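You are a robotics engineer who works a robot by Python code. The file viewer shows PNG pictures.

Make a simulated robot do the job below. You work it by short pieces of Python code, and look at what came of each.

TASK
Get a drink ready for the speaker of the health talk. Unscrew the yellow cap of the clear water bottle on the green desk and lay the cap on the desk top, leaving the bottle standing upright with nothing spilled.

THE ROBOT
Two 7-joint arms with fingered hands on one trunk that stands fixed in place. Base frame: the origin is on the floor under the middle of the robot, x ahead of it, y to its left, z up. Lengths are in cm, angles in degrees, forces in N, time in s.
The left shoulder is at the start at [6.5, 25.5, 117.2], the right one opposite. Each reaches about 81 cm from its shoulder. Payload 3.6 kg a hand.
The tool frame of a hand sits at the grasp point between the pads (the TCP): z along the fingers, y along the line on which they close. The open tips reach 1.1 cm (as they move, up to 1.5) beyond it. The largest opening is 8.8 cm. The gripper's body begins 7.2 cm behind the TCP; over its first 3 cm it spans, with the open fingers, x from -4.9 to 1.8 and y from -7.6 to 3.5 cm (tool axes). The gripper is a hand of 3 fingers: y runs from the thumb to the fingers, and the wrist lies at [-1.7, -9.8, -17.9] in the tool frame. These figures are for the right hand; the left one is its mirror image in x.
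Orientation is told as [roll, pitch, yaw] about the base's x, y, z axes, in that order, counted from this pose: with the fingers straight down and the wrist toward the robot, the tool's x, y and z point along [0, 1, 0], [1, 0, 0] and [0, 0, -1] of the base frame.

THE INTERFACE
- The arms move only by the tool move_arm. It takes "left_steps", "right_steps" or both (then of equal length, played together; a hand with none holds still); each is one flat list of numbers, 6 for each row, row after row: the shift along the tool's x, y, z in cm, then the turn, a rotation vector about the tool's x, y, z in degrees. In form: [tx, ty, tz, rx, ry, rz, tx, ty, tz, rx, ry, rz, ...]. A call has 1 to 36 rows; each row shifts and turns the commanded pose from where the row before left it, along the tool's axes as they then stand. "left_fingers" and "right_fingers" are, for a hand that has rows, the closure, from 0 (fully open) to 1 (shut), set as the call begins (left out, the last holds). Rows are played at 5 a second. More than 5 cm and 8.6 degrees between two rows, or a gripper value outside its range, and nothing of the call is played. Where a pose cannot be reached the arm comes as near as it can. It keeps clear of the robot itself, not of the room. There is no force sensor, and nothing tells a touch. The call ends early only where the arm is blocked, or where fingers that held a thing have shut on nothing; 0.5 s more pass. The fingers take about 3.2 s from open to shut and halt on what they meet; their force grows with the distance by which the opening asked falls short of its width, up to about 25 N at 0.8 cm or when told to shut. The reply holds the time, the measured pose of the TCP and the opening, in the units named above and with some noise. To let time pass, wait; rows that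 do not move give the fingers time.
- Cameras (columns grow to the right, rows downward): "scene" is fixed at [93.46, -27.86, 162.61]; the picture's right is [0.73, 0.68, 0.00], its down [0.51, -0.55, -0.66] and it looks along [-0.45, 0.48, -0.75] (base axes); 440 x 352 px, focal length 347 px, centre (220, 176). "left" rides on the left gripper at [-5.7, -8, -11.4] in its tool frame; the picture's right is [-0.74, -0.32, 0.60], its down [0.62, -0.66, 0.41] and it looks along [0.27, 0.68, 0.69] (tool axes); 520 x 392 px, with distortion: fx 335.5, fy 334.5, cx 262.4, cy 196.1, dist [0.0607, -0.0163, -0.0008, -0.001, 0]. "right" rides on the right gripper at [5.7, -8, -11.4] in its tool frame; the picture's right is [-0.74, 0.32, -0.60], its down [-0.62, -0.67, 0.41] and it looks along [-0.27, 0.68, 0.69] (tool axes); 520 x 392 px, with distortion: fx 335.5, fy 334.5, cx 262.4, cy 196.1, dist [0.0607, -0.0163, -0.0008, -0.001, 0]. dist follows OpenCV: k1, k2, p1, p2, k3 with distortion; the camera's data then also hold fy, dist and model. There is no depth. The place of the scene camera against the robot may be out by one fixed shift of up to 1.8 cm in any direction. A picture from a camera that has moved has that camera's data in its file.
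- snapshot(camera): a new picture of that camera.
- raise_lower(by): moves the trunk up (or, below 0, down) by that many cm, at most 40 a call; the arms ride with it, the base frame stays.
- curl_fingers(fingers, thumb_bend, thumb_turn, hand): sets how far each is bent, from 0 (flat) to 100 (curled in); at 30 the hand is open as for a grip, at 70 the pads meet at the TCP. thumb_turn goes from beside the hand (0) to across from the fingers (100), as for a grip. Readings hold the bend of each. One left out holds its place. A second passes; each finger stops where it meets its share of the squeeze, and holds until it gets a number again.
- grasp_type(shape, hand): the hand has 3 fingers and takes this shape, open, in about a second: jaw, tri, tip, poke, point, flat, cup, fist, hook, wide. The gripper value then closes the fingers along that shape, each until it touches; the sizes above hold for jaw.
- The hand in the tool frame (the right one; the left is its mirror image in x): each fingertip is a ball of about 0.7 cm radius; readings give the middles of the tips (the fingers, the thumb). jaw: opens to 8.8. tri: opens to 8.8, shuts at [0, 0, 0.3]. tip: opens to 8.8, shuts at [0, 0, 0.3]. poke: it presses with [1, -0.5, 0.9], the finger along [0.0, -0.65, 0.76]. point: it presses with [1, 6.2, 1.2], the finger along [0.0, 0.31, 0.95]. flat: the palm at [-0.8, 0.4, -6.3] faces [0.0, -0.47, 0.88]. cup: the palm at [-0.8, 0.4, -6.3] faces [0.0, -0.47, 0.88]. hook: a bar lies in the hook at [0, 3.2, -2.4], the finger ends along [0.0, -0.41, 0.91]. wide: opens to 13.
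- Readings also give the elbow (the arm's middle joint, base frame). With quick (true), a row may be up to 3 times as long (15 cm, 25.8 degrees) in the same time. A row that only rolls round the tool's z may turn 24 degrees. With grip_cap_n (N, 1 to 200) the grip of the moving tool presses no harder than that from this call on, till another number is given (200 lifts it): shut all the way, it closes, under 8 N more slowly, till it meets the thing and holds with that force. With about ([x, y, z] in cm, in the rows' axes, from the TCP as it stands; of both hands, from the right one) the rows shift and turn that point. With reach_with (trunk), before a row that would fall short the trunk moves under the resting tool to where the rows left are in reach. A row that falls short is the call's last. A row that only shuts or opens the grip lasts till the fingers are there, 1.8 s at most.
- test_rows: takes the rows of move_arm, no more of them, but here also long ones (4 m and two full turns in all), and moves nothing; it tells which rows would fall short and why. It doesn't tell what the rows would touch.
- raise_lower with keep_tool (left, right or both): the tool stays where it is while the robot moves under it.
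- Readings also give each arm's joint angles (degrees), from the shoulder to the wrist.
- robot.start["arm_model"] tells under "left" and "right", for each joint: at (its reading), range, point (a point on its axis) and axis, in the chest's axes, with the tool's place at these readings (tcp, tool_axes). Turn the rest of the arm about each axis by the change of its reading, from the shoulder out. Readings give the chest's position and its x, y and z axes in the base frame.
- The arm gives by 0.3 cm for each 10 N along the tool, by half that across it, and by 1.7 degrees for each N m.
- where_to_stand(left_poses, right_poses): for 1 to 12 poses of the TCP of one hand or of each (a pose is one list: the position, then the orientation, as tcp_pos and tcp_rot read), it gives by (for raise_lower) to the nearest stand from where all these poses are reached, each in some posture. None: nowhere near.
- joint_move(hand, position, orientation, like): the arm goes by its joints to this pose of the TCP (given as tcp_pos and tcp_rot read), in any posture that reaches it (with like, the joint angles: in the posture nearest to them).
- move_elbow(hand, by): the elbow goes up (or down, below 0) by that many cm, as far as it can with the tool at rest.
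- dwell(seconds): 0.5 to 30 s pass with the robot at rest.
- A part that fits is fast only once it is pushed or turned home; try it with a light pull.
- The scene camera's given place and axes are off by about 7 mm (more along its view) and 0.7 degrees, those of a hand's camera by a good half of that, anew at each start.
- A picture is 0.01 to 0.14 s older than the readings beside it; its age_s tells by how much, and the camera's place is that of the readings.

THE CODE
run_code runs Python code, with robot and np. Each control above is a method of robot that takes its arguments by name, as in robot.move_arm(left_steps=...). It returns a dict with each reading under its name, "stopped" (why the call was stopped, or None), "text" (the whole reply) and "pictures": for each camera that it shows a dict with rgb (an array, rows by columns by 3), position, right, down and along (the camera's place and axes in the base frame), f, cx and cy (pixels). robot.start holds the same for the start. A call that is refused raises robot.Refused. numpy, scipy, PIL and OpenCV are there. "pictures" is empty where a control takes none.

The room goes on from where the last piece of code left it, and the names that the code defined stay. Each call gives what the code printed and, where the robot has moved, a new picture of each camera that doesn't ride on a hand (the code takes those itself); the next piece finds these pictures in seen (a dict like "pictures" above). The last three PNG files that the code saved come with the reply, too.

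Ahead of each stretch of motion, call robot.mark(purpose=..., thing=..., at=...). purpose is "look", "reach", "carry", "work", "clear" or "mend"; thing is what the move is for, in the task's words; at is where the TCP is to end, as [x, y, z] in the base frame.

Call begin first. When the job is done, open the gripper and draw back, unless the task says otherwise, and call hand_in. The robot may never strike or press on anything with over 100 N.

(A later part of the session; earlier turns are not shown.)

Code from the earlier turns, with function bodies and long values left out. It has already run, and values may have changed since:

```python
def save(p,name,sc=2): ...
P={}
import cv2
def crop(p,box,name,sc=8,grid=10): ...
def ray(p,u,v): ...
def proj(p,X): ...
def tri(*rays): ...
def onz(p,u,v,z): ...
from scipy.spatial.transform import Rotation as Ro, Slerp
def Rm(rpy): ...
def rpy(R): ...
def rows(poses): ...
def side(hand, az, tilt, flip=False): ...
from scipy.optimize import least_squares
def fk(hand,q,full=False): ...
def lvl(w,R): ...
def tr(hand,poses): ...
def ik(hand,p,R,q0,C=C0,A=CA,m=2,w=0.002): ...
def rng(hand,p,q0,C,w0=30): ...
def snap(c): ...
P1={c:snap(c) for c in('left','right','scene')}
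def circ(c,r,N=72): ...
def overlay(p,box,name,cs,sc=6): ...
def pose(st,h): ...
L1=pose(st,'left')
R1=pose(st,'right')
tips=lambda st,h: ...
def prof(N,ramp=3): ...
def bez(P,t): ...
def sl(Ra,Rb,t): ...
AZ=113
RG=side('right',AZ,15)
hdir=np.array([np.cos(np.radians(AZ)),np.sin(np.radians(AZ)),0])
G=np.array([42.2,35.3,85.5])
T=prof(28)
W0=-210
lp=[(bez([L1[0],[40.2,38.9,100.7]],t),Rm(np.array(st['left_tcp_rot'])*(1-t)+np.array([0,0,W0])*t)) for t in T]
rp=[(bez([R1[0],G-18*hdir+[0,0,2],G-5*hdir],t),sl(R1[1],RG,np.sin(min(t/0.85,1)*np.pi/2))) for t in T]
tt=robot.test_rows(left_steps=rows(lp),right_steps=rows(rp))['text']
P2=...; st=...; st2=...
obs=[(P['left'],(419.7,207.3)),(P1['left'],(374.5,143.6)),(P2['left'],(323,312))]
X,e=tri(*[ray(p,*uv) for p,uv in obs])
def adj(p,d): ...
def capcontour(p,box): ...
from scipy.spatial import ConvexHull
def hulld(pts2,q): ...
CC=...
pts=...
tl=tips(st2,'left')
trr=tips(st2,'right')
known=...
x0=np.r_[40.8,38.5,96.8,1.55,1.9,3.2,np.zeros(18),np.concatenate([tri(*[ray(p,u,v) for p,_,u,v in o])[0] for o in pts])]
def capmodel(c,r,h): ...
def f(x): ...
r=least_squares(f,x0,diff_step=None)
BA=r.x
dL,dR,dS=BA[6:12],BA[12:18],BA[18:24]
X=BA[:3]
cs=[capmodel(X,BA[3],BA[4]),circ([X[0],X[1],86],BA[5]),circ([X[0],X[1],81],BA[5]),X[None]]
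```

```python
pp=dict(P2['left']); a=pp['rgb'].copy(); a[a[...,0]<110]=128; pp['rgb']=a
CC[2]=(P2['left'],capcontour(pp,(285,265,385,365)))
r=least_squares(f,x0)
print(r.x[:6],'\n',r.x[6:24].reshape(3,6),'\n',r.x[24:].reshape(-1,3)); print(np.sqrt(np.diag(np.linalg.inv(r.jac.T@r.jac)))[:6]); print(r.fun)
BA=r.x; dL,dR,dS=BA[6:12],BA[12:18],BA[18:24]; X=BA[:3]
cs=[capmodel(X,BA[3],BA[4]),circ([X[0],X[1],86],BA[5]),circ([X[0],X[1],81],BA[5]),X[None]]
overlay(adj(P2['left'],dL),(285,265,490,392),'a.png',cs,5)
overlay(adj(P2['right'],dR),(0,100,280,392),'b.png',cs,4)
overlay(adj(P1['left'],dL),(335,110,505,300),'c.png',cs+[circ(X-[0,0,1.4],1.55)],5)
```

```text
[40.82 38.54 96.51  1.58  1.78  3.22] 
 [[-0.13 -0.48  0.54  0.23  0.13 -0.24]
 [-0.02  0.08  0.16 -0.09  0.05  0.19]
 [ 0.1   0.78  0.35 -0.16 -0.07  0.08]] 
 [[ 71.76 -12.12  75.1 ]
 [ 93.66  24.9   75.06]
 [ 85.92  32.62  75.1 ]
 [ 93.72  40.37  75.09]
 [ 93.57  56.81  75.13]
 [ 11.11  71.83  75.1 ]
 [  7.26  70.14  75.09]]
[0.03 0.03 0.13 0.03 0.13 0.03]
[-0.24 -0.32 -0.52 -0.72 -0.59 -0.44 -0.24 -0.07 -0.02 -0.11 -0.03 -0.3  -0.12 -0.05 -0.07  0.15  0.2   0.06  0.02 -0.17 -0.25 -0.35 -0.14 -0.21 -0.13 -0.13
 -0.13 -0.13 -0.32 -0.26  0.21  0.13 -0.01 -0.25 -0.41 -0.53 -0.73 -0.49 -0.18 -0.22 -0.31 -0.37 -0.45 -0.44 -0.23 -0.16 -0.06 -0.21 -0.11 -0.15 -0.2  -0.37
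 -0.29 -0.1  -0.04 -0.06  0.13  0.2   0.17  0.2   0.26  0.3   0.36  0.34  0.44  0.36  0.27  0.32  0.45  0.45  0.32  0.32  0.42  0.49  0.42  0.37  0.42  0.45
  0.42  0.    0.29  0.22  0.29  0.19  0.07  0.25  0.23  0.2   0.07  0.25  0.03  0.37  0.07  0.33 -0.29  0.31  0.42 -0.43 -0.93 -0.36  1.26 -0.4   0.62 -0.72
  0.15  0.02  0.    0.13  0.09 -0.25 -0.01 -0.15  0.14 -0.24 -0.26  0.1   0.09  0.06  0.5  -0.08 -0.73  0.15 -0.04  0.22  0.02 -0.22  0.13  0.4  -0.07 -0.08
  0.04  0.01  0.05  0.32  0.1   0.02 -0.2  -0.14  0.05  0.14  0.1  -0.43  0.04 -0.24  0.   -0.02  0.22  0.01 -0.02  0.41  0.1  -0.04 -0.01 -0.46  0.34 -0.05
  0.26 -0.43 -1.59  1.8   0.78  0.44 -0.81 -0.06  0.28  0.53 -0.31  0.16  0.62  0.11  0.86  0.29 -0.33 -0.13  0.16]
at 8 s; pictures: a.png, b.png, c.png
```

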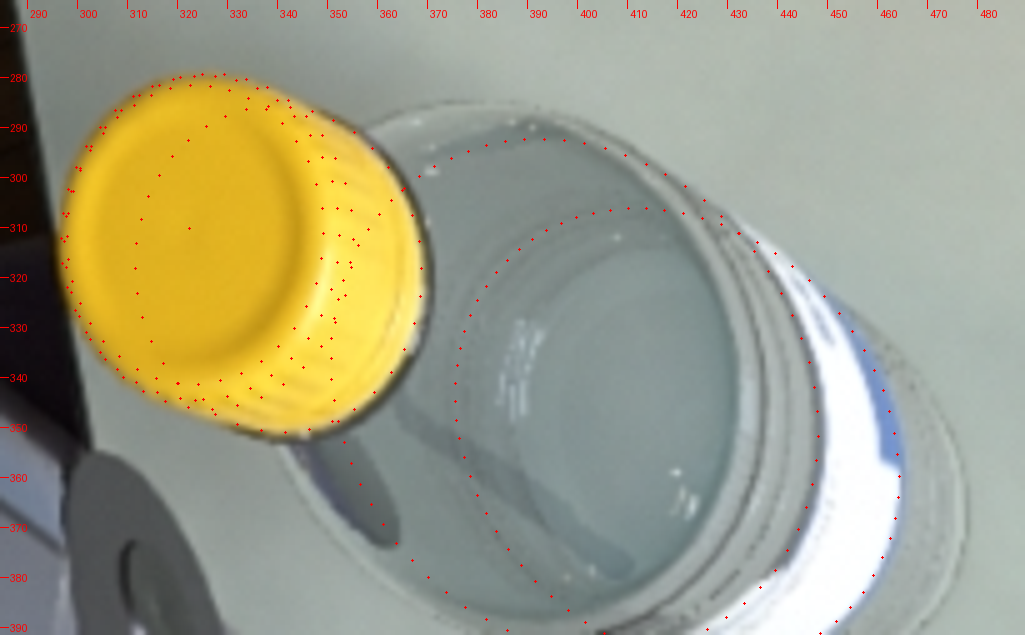

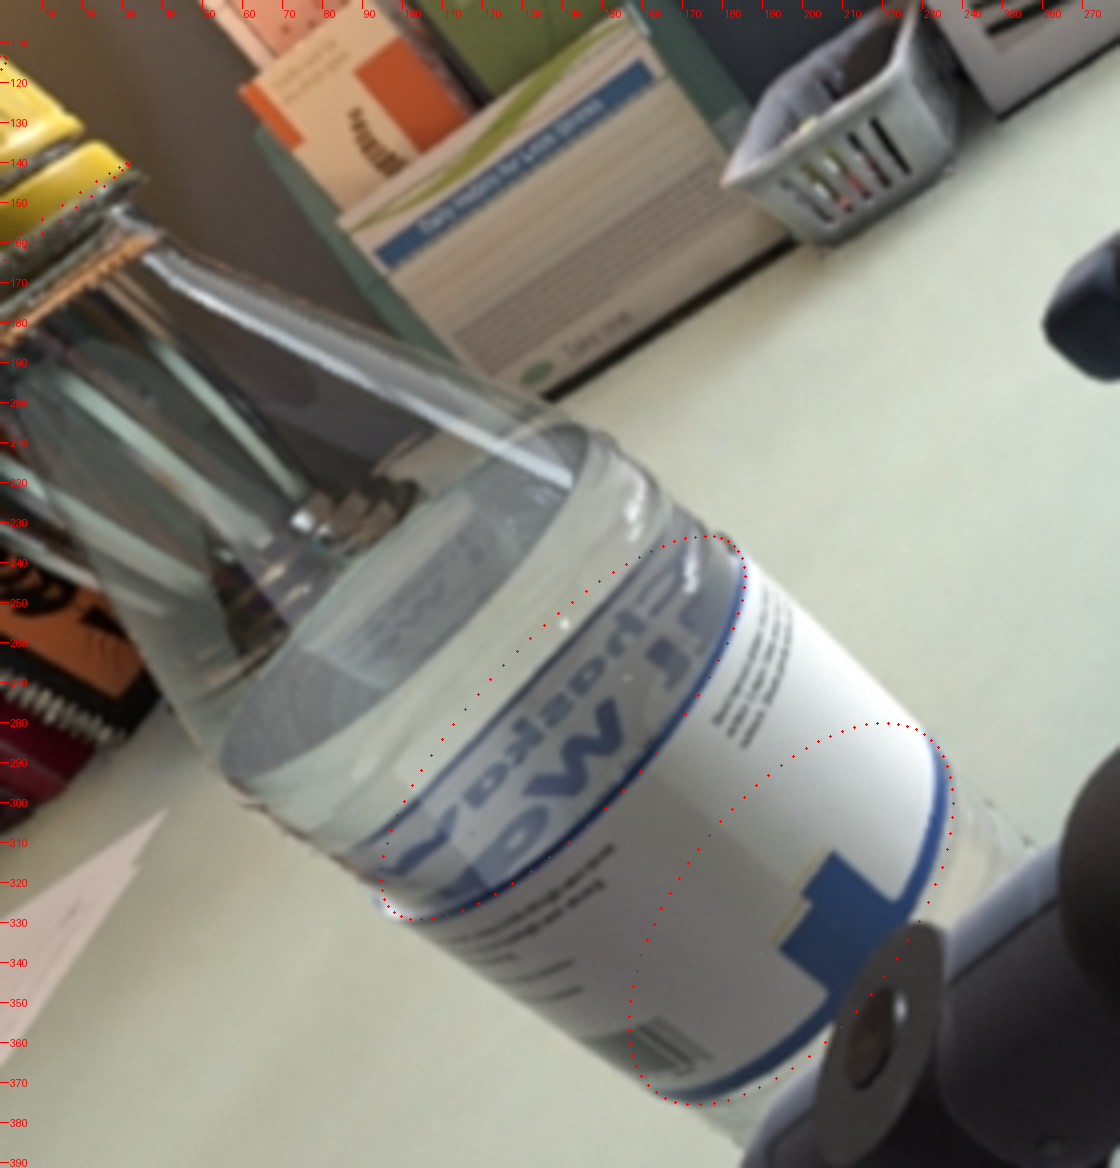

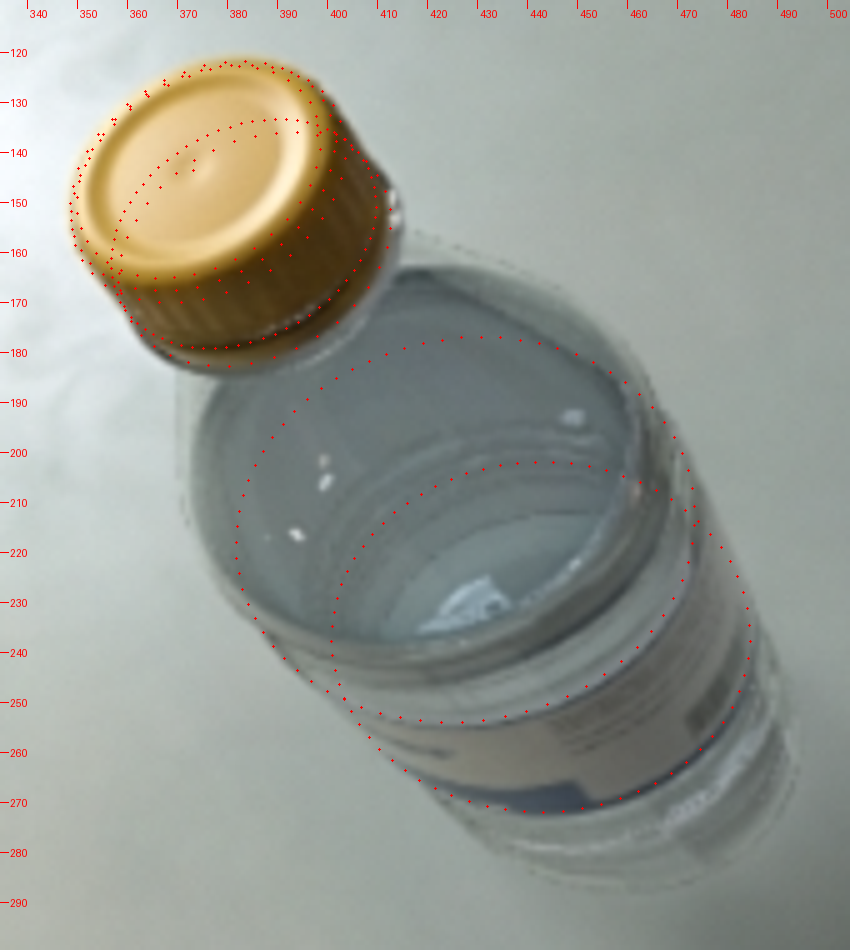

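```python
B0=np.array([40.82,38.54]); ZD=75.1
B=np.array([42.4,35.1]); G=np.array([*B,85.0])+0.35*hdir
def line(a,b,N,ramp=2): return [(a[0]*(1-t)+np.array(b[0])*t,sl(a[1],b[1],t)) for t in prof(N,ramp)]
W0=-207
La=pose(st,'left');Ra=pose(st,'right')
lp=[(bez([La[0],[*B0,99],[*B0,96.65]],t),sl(La[1],Rm([0,0,W0]),t)) for t in prof(7,2)]
rp=line(Ra,(G,RG),7)
print(tr('left',[La,lp[-1]]+[([*B,96.7],Rm([0,0,w])) for w in range(W0,135,15)]))
tt=robot.test_rows(left_steps=rows(lp),right_steps=rows(rp))['text']; print(tt)
def shots():
    Q={c:snap(c) for c in('left','right','scene')}
    save(Q['left'],'left.png'); save(Q['right'],'right.png'); crop(Q['scene'],(180,60,320,200),'scene.png',6); return Q
if 'fall short' not in tt:
    robot.mark(purpose='reach',thing='yellow cap (left hand) and water bottle (right hand)',at=[*map(float,B0),96.65])
    st=robot.move_arm(left_steps=rows(lp),right_steps=rows(rp),left_fingers=0.45); print(st['text'])
    P3=shots(); st3=st
```

```text
every row is in reach
every row is in reach
left fingertips at the last pose, as now bent (base frame): [[36.9, 41.7, 96.5], [36.0, 39.9, 96.5], [45.5, 36.2, 96.8]]
right fingertips at the last pose, as now bent (base frame): [[46.7, 37.9, 86.1], [47.0, 37.4, 84.1], [37.6, 33.4, 85.1]]
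time_s: 10.1
left_tcp_pos: [40.86, 38.49, 96.92]
left_tcp_rot: [-0.1, 0.1, 153.0]
left_opening: 4.76
left_shape: jaw
left_bend: [48.0, 48.0, 100.0]
left_fingertips: [[-0.97, 3.04, 0.37], [1.04, 3.04, 0.43], [-0.01, -3.18, 0.29]]
left_joint angles: [-31.5, 128.3, 41.2, 107.8, 122.5, -110.3, -165.8]
left_elbow: [25.38, 48.94, 121.68]
right_tcp_pos: [42.32, 35.38, 85.08]
right_tcp_rot: [75.1, -0.3, 23.3]
right_opening: 8.78
right_shape: jaw
right_bend: [30.0, 30.0, 97.0]
right_fingertips: [[0.97, 5.11, 0.27], [-1.01, 5.09, 0.25], [0.0, -5.1, 0.16]]
right_joint angles: [63.8, -18.5, -83.8, 62.8, -151.7, 11.4, -77.2]
right_elbow: [32.41, -12.82, 90.99]
left joints allow a turn about the tool's z of: [10.0, -340.0]
right joints allow a turn about the tool's z of: [50.0, -30.0]
trunk travel left (down, up): [-22.5, 53.2]
chest position: [8.01, 0.24, 108.32]
chest axes: [[0.9795, -0.0003, -0.2015], [0.0, 1.0, -0.0016], [0.2015, 0.0016, 0.9795]]
at 10 s; pictures: scene, left.png, right.png, scene.png
```

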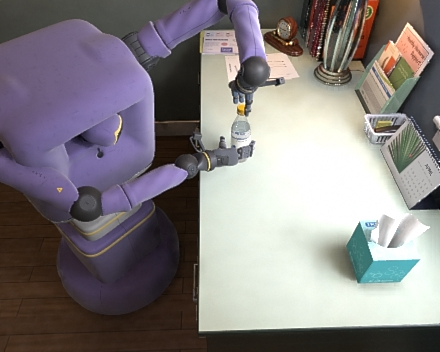

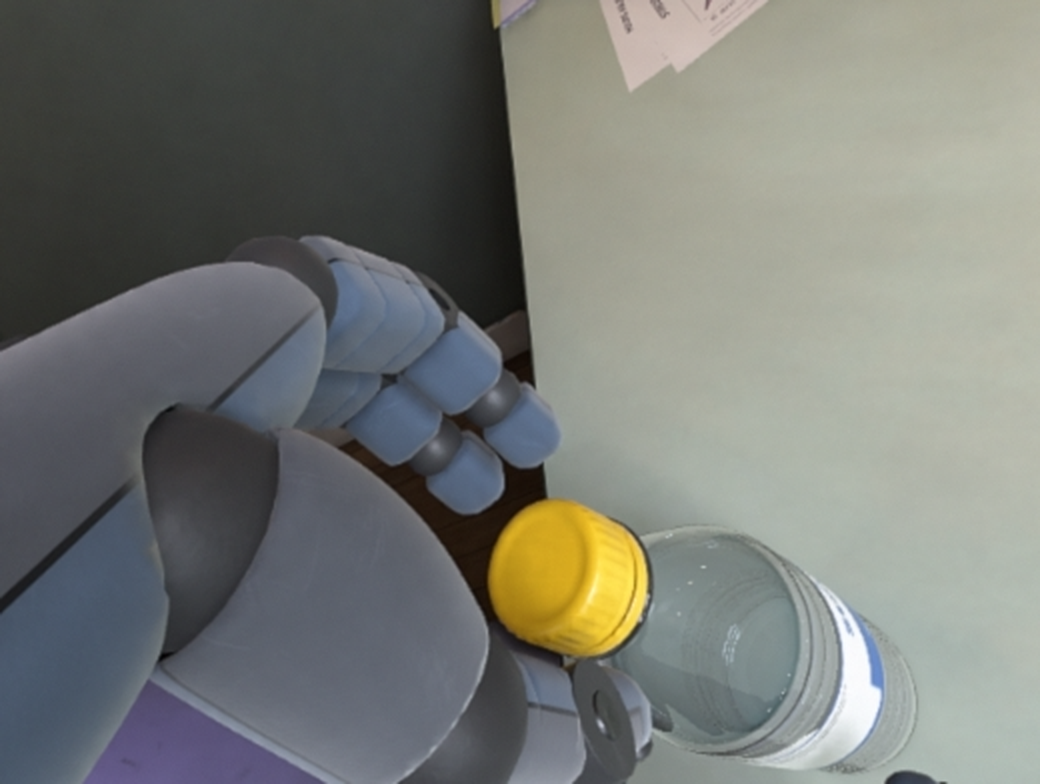

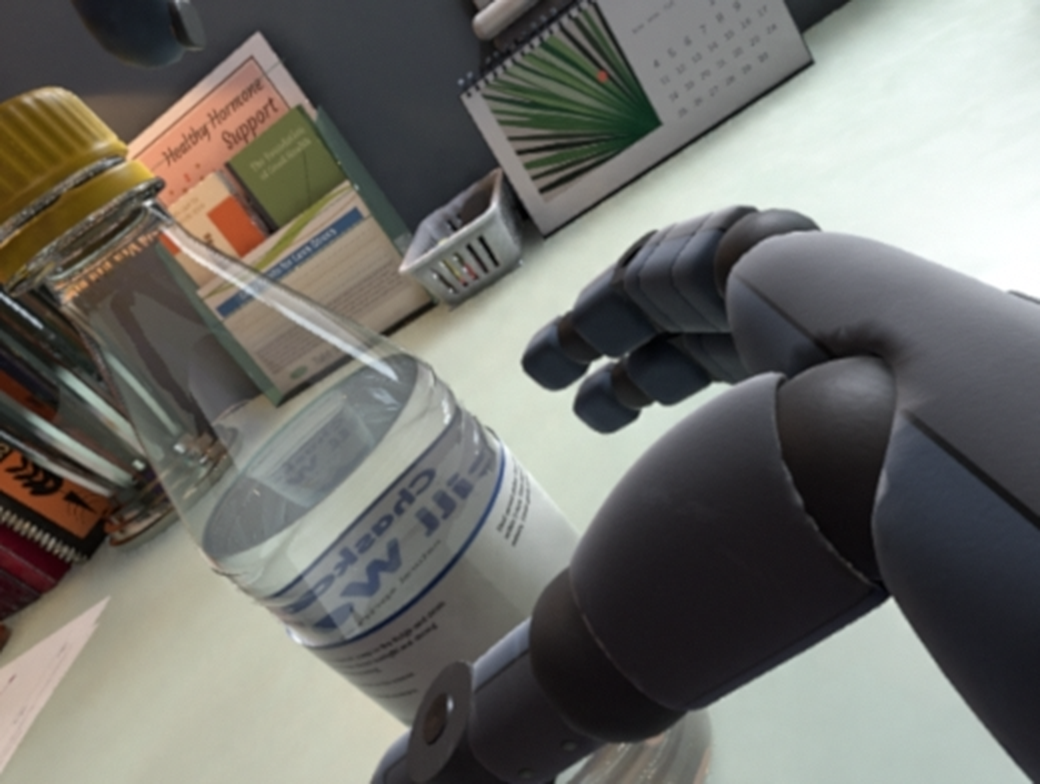

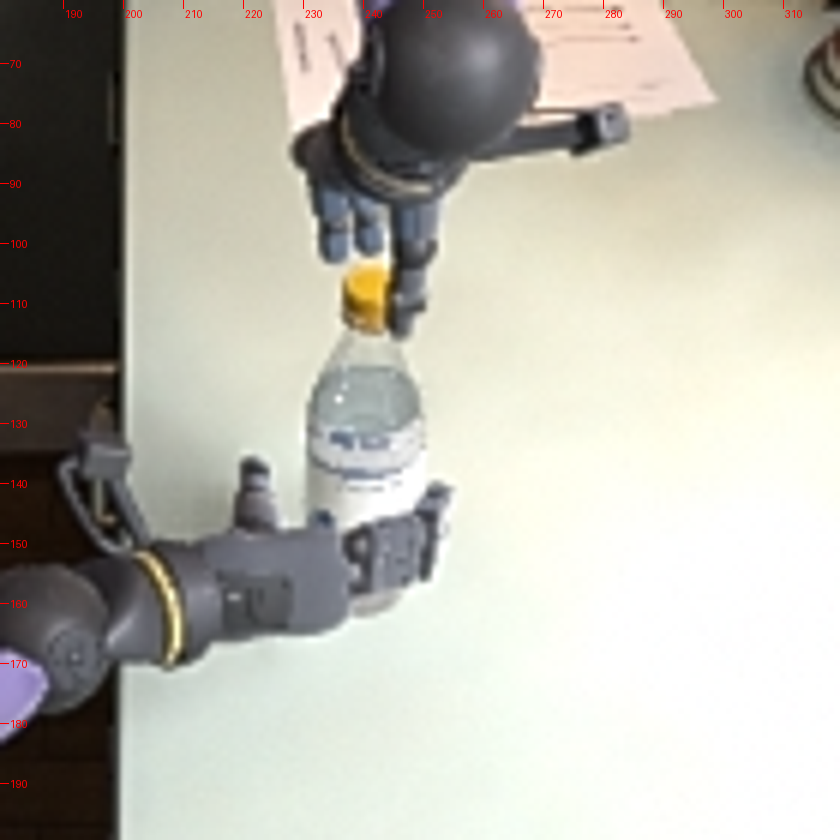

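```python
def sph(c,r,p):
    v=c-p['position'];v/=np.linalg.norm(v);a=np.cross(v,[0,0,1.]);a/=np.linalg.norm(a);b=np.cross(v,a);t=np.linspace(0,6.28,30)[:,None]; return c+r*(np.cos(t)*a+np.sin(t)*b)
cs=[capmodel(X,BA[3],BA[4]),circ(X-[0,0,1.4],1.55),X[None]]
overlay(adj(P3['left'],dL),(190,170,360,392),'a.png',cs+[sph(t,.7,P3['left']) for t in tips(st,'left')],5)
overlay(adj(P3['right'],dR),(0,0,160,170),'b.png',cs+[sph(t,.7,P3['right']) for t in tips(st,'left')],5)
```

```text
at 10 s; pictures: a.png, b.png
```

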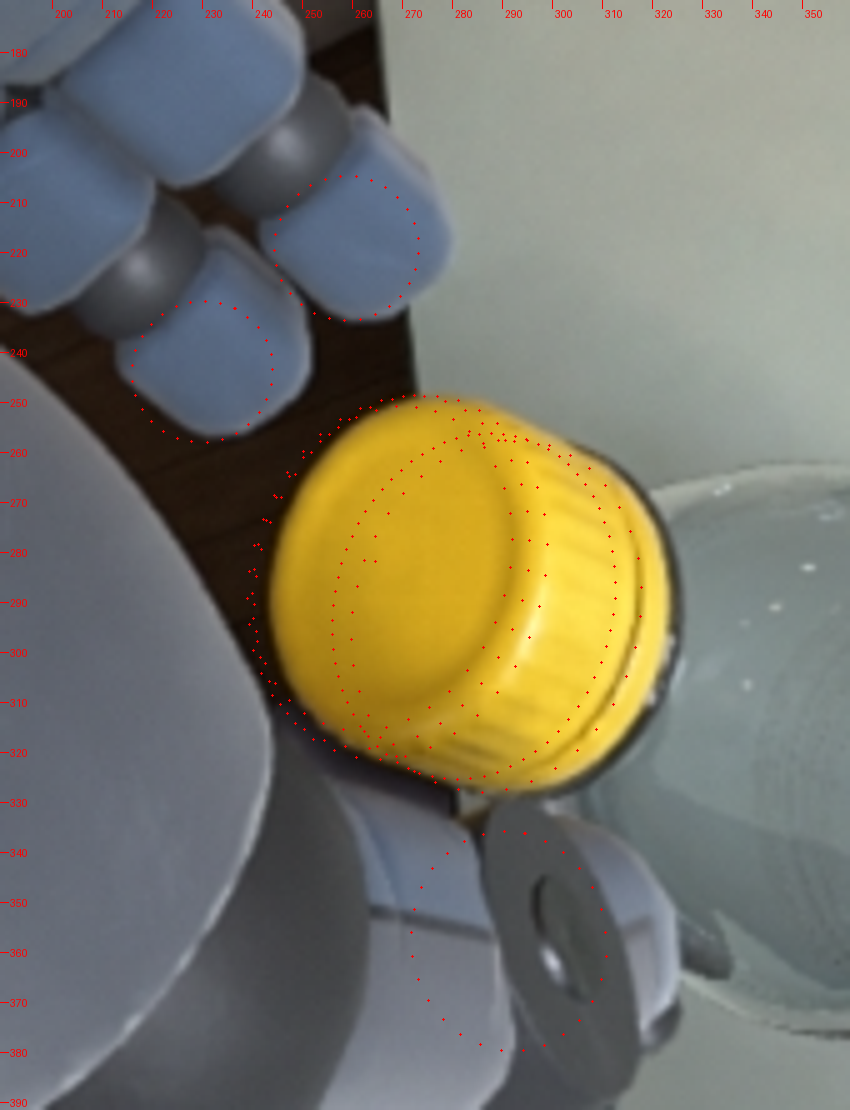

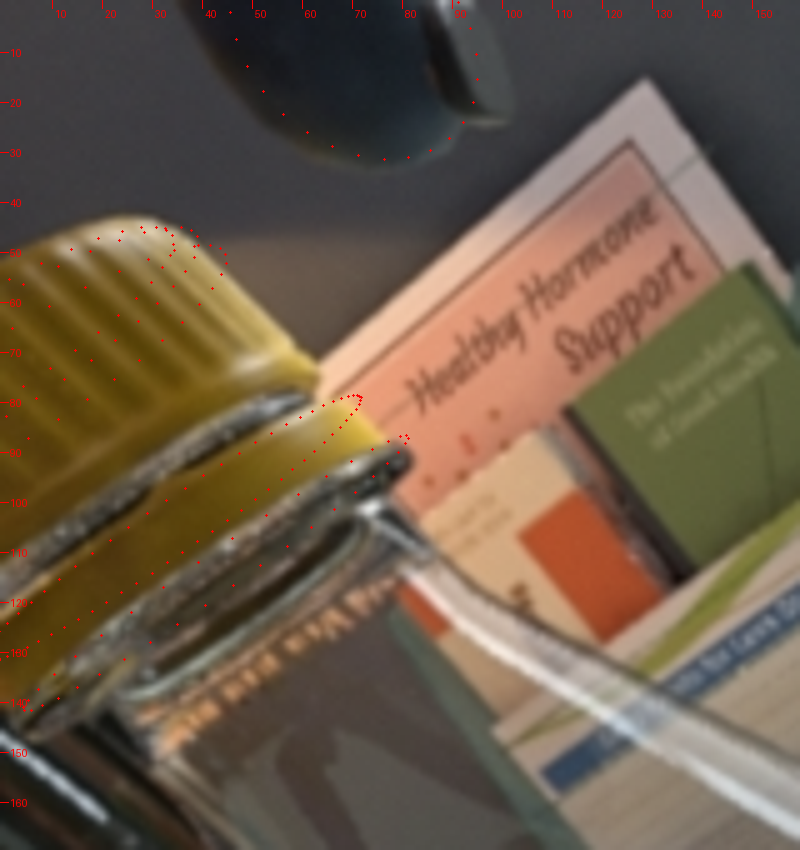

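```python
robot.mark(purpose='reach',thing='yellow cap',at=[40.87,38.55,96.25])
st=robot.move_arm(left_steps=[-0.04,0.02,0.45,0,0,0, -0.03,0.02,0.22,0,0,0]+[0]*6*4,left_fingers=1.0); print(st['text'])
P4=shots(); st4=st
```

```text
time_s: 11.8
left_tcp_pos: [40.84, 38.57, 96.05]
left_tcp_rot: [-0.1, 0.1, 153.0]
left_opening: 2.01
left_shape: jaw
left_bend: [61.0, 60.0, 100.0]
left_fingertips: [[-1.06, 1.72, 0.33], [1.05, 1.74, 0.33], [-0.05, -2.18, 0.27]]
left_joint angles: [-32.4, 128.2, 40.9, 108.1, 121.9, -109.2, -165.6]
left_elbow: [25.68, 48.96, 121.47]
right_tcp_pos: [42.37, 35.43, 85.11]
right_tcp_rot: [75.1, -0.3, 23.3]
right_opening: 8.78
right_shape: jaw
right_bend: [30.0, 30.0, 97.0]
right_fingertips: [[0.97, 5.11, 0.27], [-1.01, 5.09, 0.25], [0.0, -5.1, 0.16]]
right_joint angles: [63.9, -18.6, -83.9, 62.6, -151.6, 11.3, -77.2]
right_elbow: [32.41, -12.82, 90.99]
left joints allow a turn about the tool's z of: [10.0, -340.0]
trunk travel left (down, up): [-22.5, 53.2]
chest position: [8.01, 0.25, 108.31]
chest axes: [[0.9795, -0.0004, -0.2016], [0.0, 1.0, -0.0016], [0.2016, 0.0016, 0.9795]]
at 12 s; pictures: scene, left.png, right.png, scene.png
```

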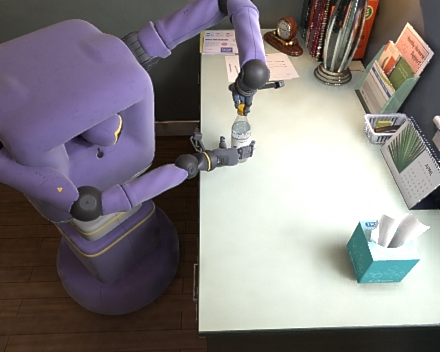

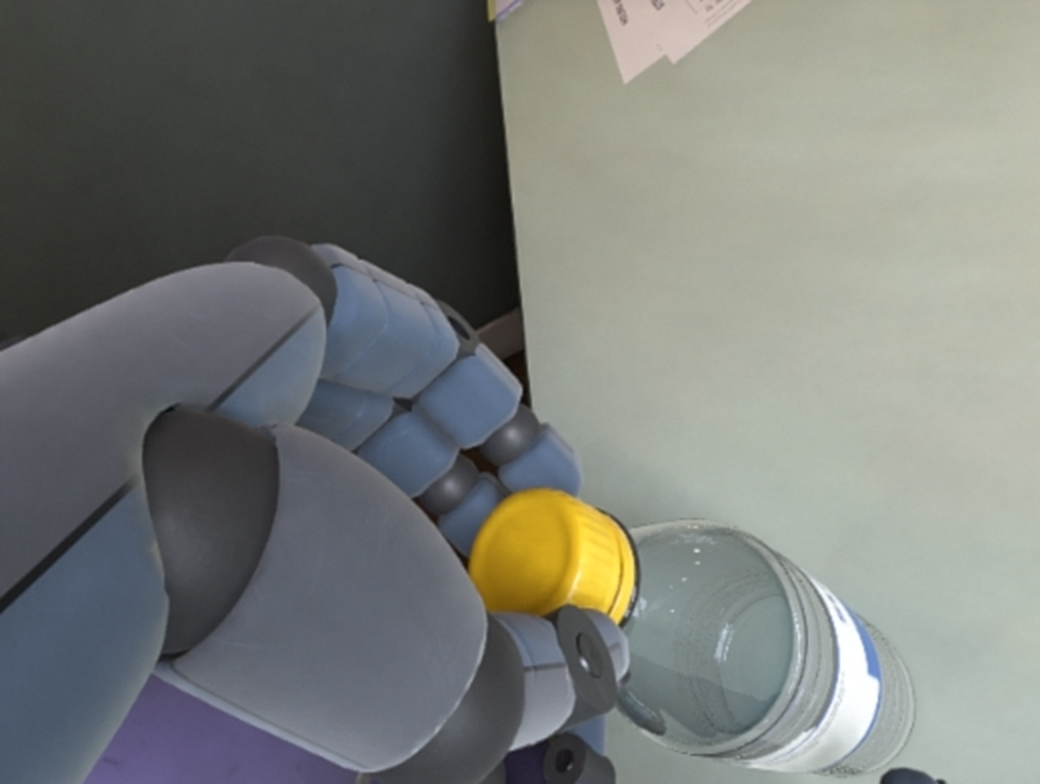

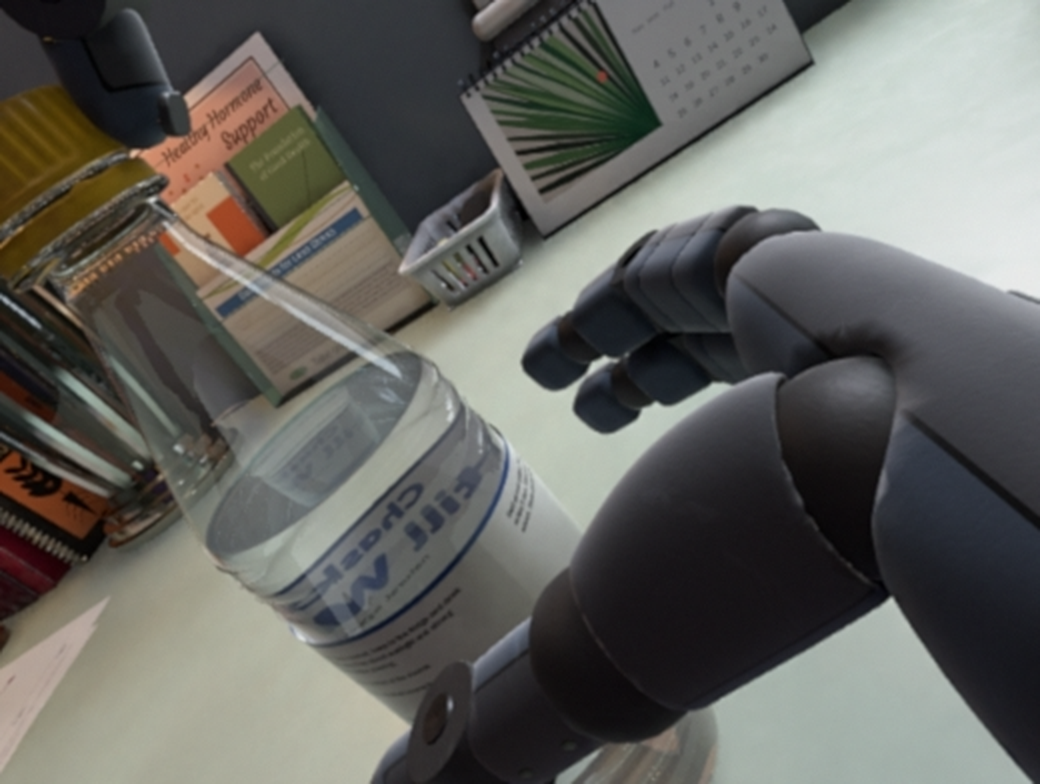

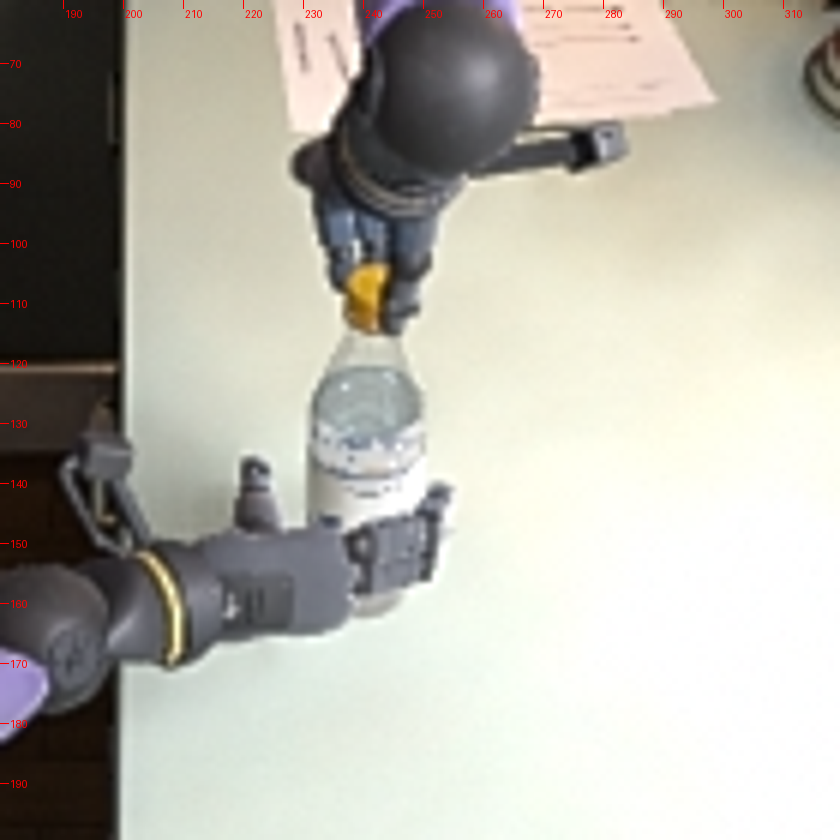

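```python
La=pose(st,'left'); tgt=np.array([42.42,35.17,96.12]); RL=Rm([0,0,W0])
lp=[(bez([La[0],La[0]+[0,0,1.3],tgt+[0,0,1.3],tgt],t),sl(La[1],RL,t)) for t in prof(10,2)]
robot.mark(purpose='carry',thing='water bottle, into the right hand',at=list(map(float,tgt)))
st=robot.move_arm(left_steps=rows(lp)); print(st['text'])
P5=shots(); st5=st
p,R=pose(st,'left'); c=p+R@[0,-.08,0]
cs=[circ([c[0],c[1],86],3.22),circ([c[0],c[1],81],3.22),circ([c[0],c[1],94.73],1.6)]
overlay(adj(P5['right'],dR),(0,0,400,392),'right.png',cs,3)
```

```text
time_s: 14.1
left_tcp_pos: [42.45, 35.19, 96.2]
left_tcp_rot: [-0.1, 0.1, 153.0]
left_opening: 1.97
left_shape: jaw
left_bend: [61.0, 60.0, 100.0]
left_fingertips: [[-1.02, 1.67, 0.4], [0.95, 1.75, 0.37], [-0.13, -2.17, 0.24]]
left_joint angles: [-35.4, 134.5, 43.3, 105.4, 125.7, -107.0, -163.5]
left_elbow: [27.9, 46.17, 122.47]
right_tcp_pos: [42.29, 35.57, 85.19]
right_tcp_rot: [75.1, -0.3, 23.3]
right_opening: 8.78
right_shape: jaw
right_bend: [30.0, 30.0, 97.0]
right_fingertips: [[0.97, 5.11, 0.27], [-1.01, 5.09, 0.25], [0.0, -5.1, 0.16]]
right_joint angles: [63.9, -18.6, -83.8, 62.6, -151.7, 11.3, -77.2]
right_elbow: [32.41, -12.82, 90.99]
left joints allow a turn about the tool's z of: [10.0, -190.0]
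trunk travel left (down, up): [-22.5, 53.2]
chest position: [8.05, 0.26, 108.31]
chest axes: [[0.9794, -0.0004, -0.2019], [0.0, 1.0, -0.0018], [0.2019, 0.0017, 0.9794]]
at 14 s; pictures: scene, left.png, scene.png, right.png
```

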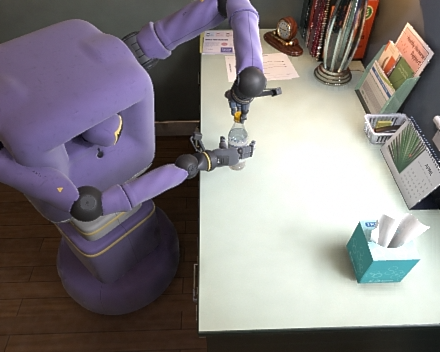

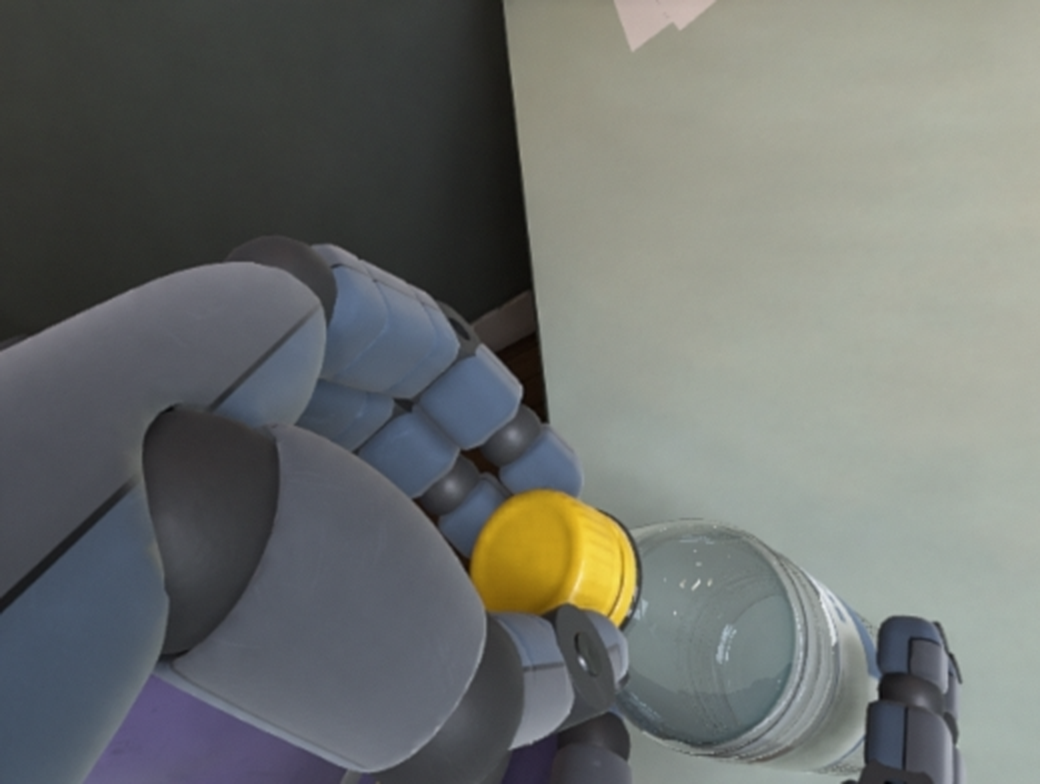

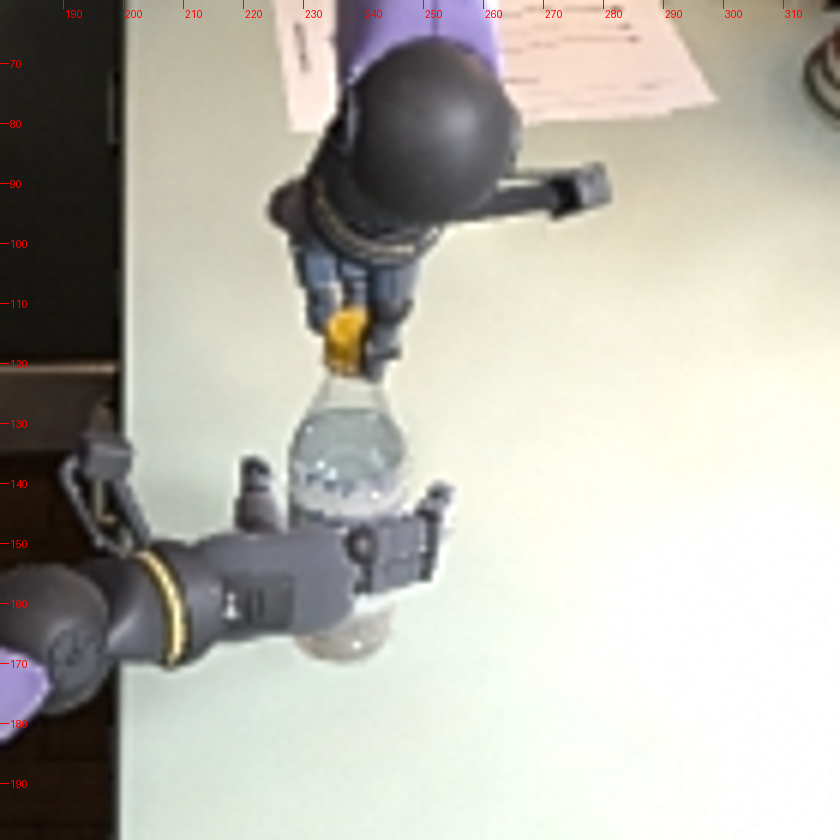

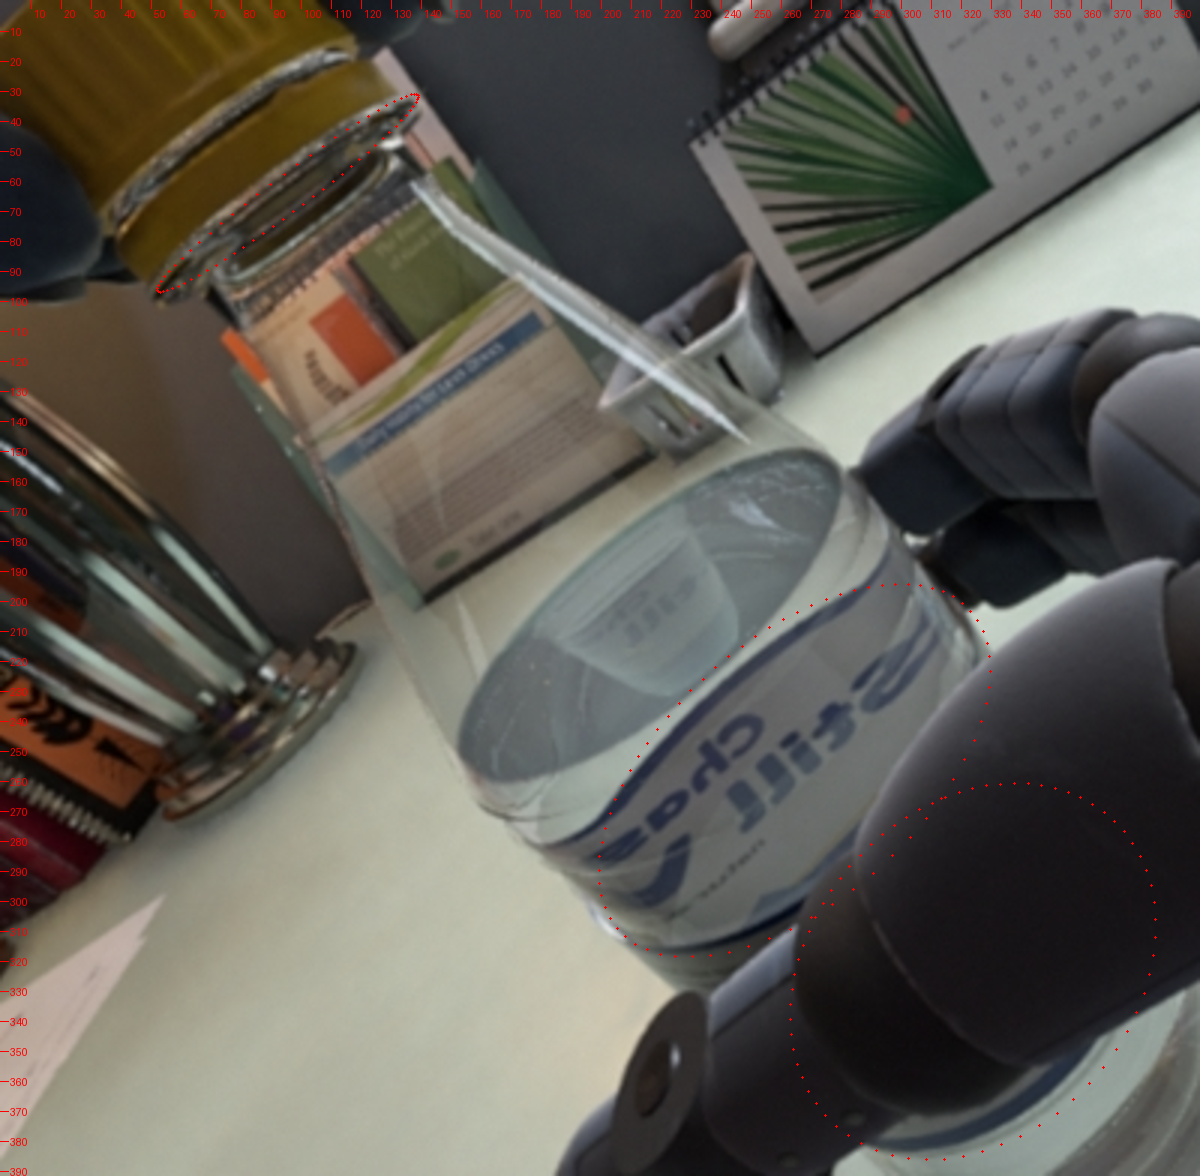

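```python
robot.mark(purpose='reach',thing='water bottle (hold it steady)',at=list(map(float,G)))
for step,N in((10,33),(15,22)):
    print(robot.test_rows(left_steps=[0,0,-0.25/N,0,0,-step]*N)['text'])
st=robot.move_arm(right_steps=[0]*6*5,right_fingers=1.0); print(st['text'])
P6=shots(); st6=st
for step,N in((10,33),(15,22)):
    print(robot.test_rows(left_steps=[0,0,-0.25/N,0,0,-step]*N)['text'])
```

```text
every row is in reach
left fingertips at the last pose, as now bent (base frame): [[42.4, 37.2, 96.2], [40.8, 36.1, 96.2], [43.8, 33.5, 96.3]]
every row is in reach
left fingertips at the last pose, as now bent (base frame): [[42.4, 37.2, 96.1], [40.8, 36.1, 96.1], [43.8, 33.5, 96.2]]
time_s: 16.7
left_tcp_pos: [42.45, 35.21, 96.22]
left_tcp_rot: [-0.1, 0.1, 153.0]
left_opening: 1.95
left_shape: jaw
left_bend: [61.0, 60.0, 100.0]
left_fingertips: [[-1.02, 1.67, 0.4], [0.95, 1.75, 0.37], [0.08, -2.09, 0.18]]
left_joint angles: [-35.4, 134.5, 43.3, 105.4, 125.7, -107.0, -163.5]
left_elbow: [27.9, 46.17, 122.47]
right_tcp_pos: [42.28, 35.57, 85.18]
right_tcp_rot: [75.0, -0.4, 23.3]
right_opening: 4.94
right_shape: jaw
right_bend: [46.0, 49.0, 99.0]
right_fingertips: [[0.98, 3.4, 0.25], [-1.07, 3.39, 0.37], [0.07, -3.55, 0.3]]
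right_joint angles: [63.8, -18.6, -83.8, 62.6, -151.8, 11.3, -77.3]
right_elbow: [32.41, -12.82, 90.99]
right joints allow a turn about the tool's z of: [50.0, -30.0]
trunk travel left (down, up): [-22.5, 53.2]
chest position: [8.04, 0.26, 108.31]
chest axes: [[0.9794, -0.0004, -0.2019], [0.0, 1.0, -0.0017], [0.2019, 0.0017, 0.9794]]
every row is in reach
left fingertips at the last pose, as now bent (base frame): [[42.4, 37.2, 96.2], [40.8, 36.1, 96.2], [43.7, 33.5, 96.4]]
every row is in reach
left fingertips at the last pose, as now bent (base frame): [[42.4, 37.2, 96.1], [40.8, 36.1, 96.1], [43.7, 33.5, 96.3]]
at 17 s; pictures: scene, left.png, right.png, scene.png
```

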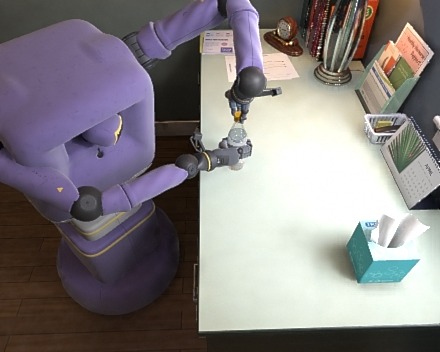

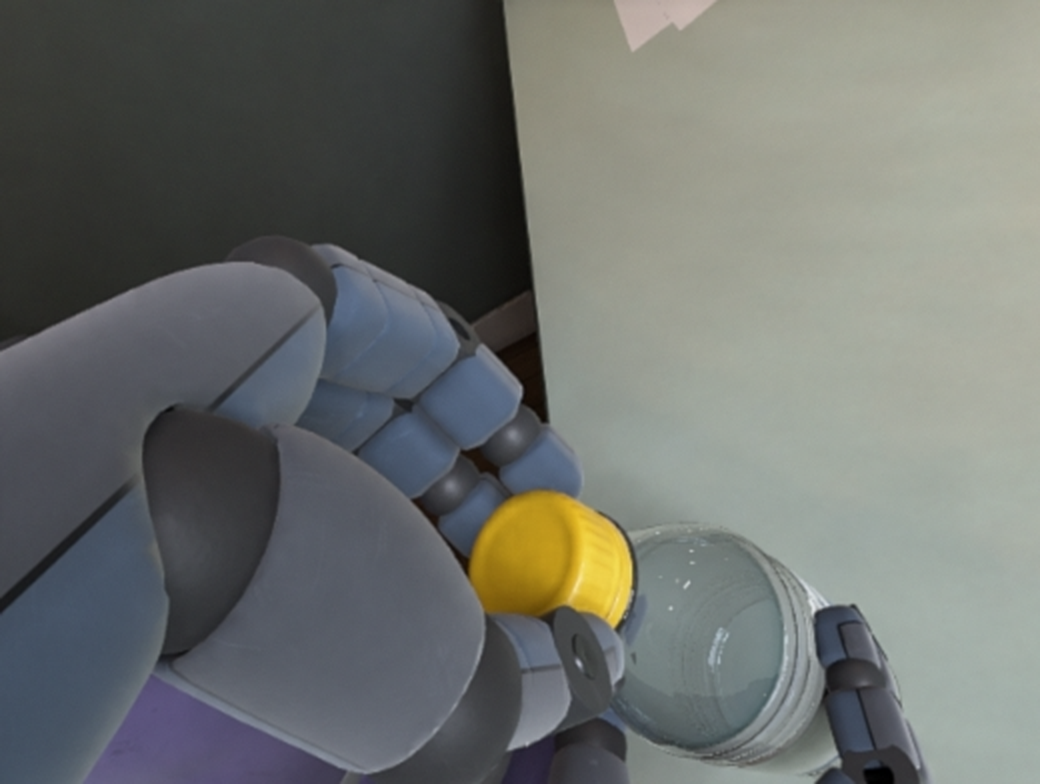

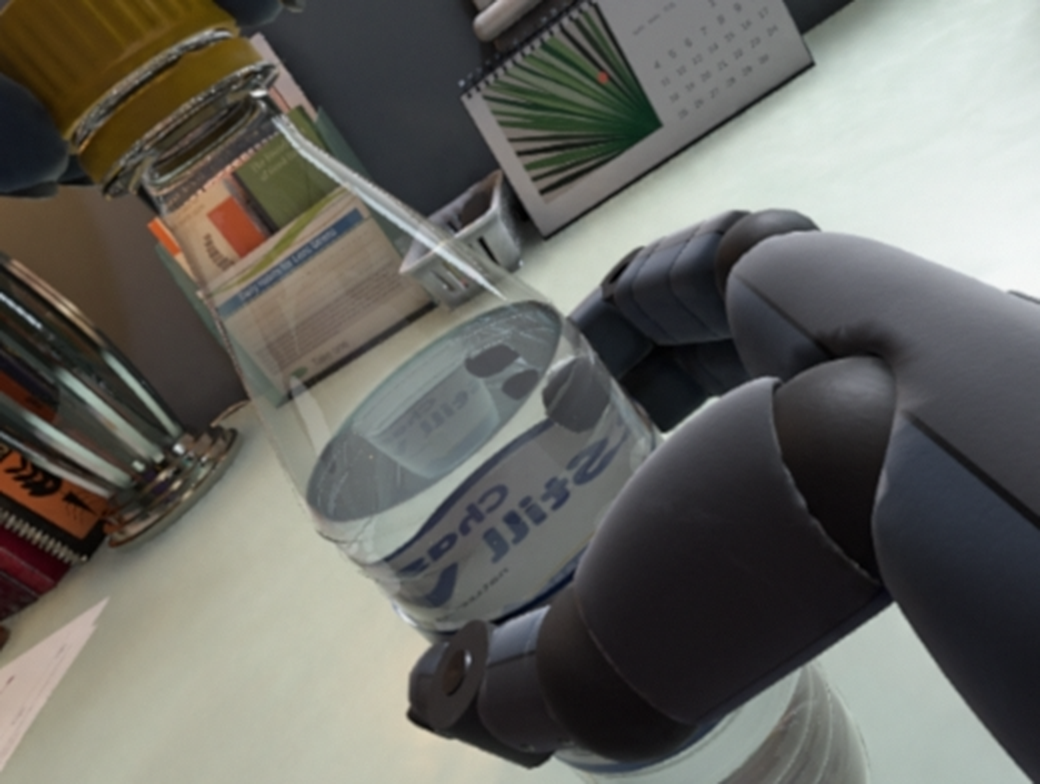

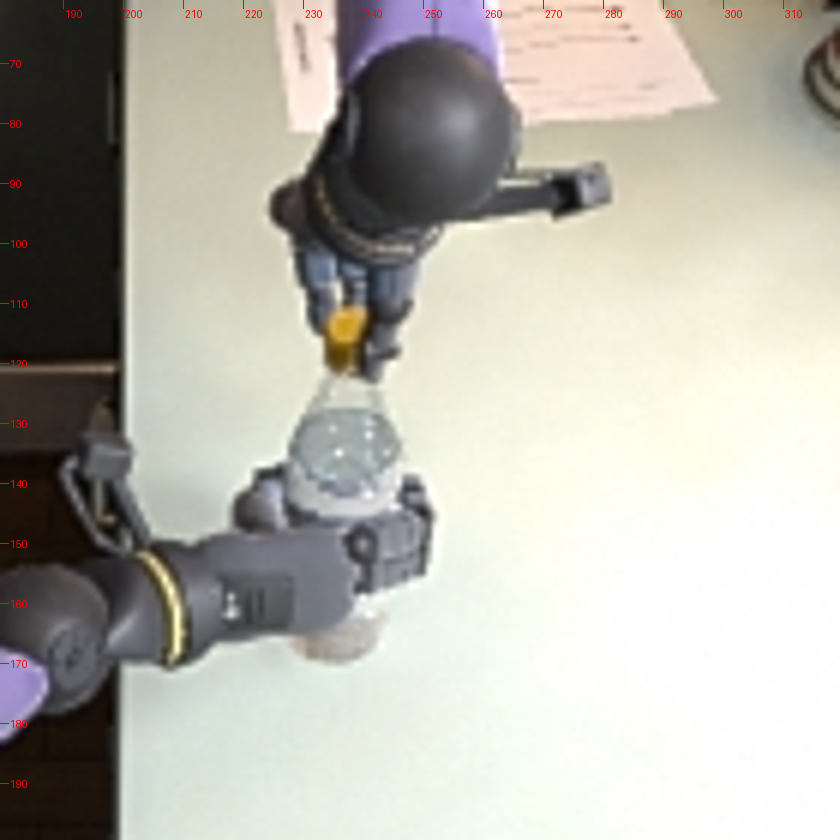

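```python
robot.mark(purpose='work',thing='yellow cap (unscrew)',at=[42.45,35.2,96.5])
PITCH=0.3
def turnrows(angs): 
    out=[]
    for a in angs: out+=[0,0,-PITCH*a/360,0,0,-a]
    return out
st=robot.move_arm(left_steps=turnrows([4,7]+[8.5]*9),about=[0,-0.08,0]); print(st['text'])
P7=shots(); st7=st
```

```text
time_s: 19.3
left_tcp_pos: [42.51, 34.99, 96.35]
left_tcp_rot: [0.3, -0.1, -119.3]
left_opening: 1.87
left_shape: jaw
left_bend: [62.0, 61.0, 100.0]
left_fingertips: [[-0.96, 1.74, 0.29], [1.03, 1.68, 0.25], [-0.01, -2.12, 0.4]]
left_joint angles: [-24.2, 119.6, 29.9, 100.8, 149.2, -82.1, -101.9]
left_elbow: [21.34, 52.01, 120.08]
right_tcp_pos: [42.26, 35.57, 85.19]
right_tcp_rot: [75.1, -0.4, 23.4]
right_opening: 4.92
right_shape: jaw
right_bend: [46.0, 49.0, 99.0]
right_fingertips: [[1.01, 3.37, 0.28], [-1.07, 3.39, 0.37], [0.11, -3.46, 0.34]]
right_joint angles: [64.0, -18.5, -83.8, 62.8, -151.7, 11.4, -77.2]
right_elbow: [32.63, -12.65, 90.77]
left joints allow a turn about the tool's z of: [100.0, -100.0]
trunk travel left (down, up): [-22.5, 53.2]
chest position: [8.12, 0.22, 108.23]
chest axes: [[0.9793, -0.0005, -0.2023], [0.0001, 1.0, -0.0021], [0.2023, 0.0021, 0.9793]]
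at 19 s; pictures: scene, left.png, right.png, scene.png
```

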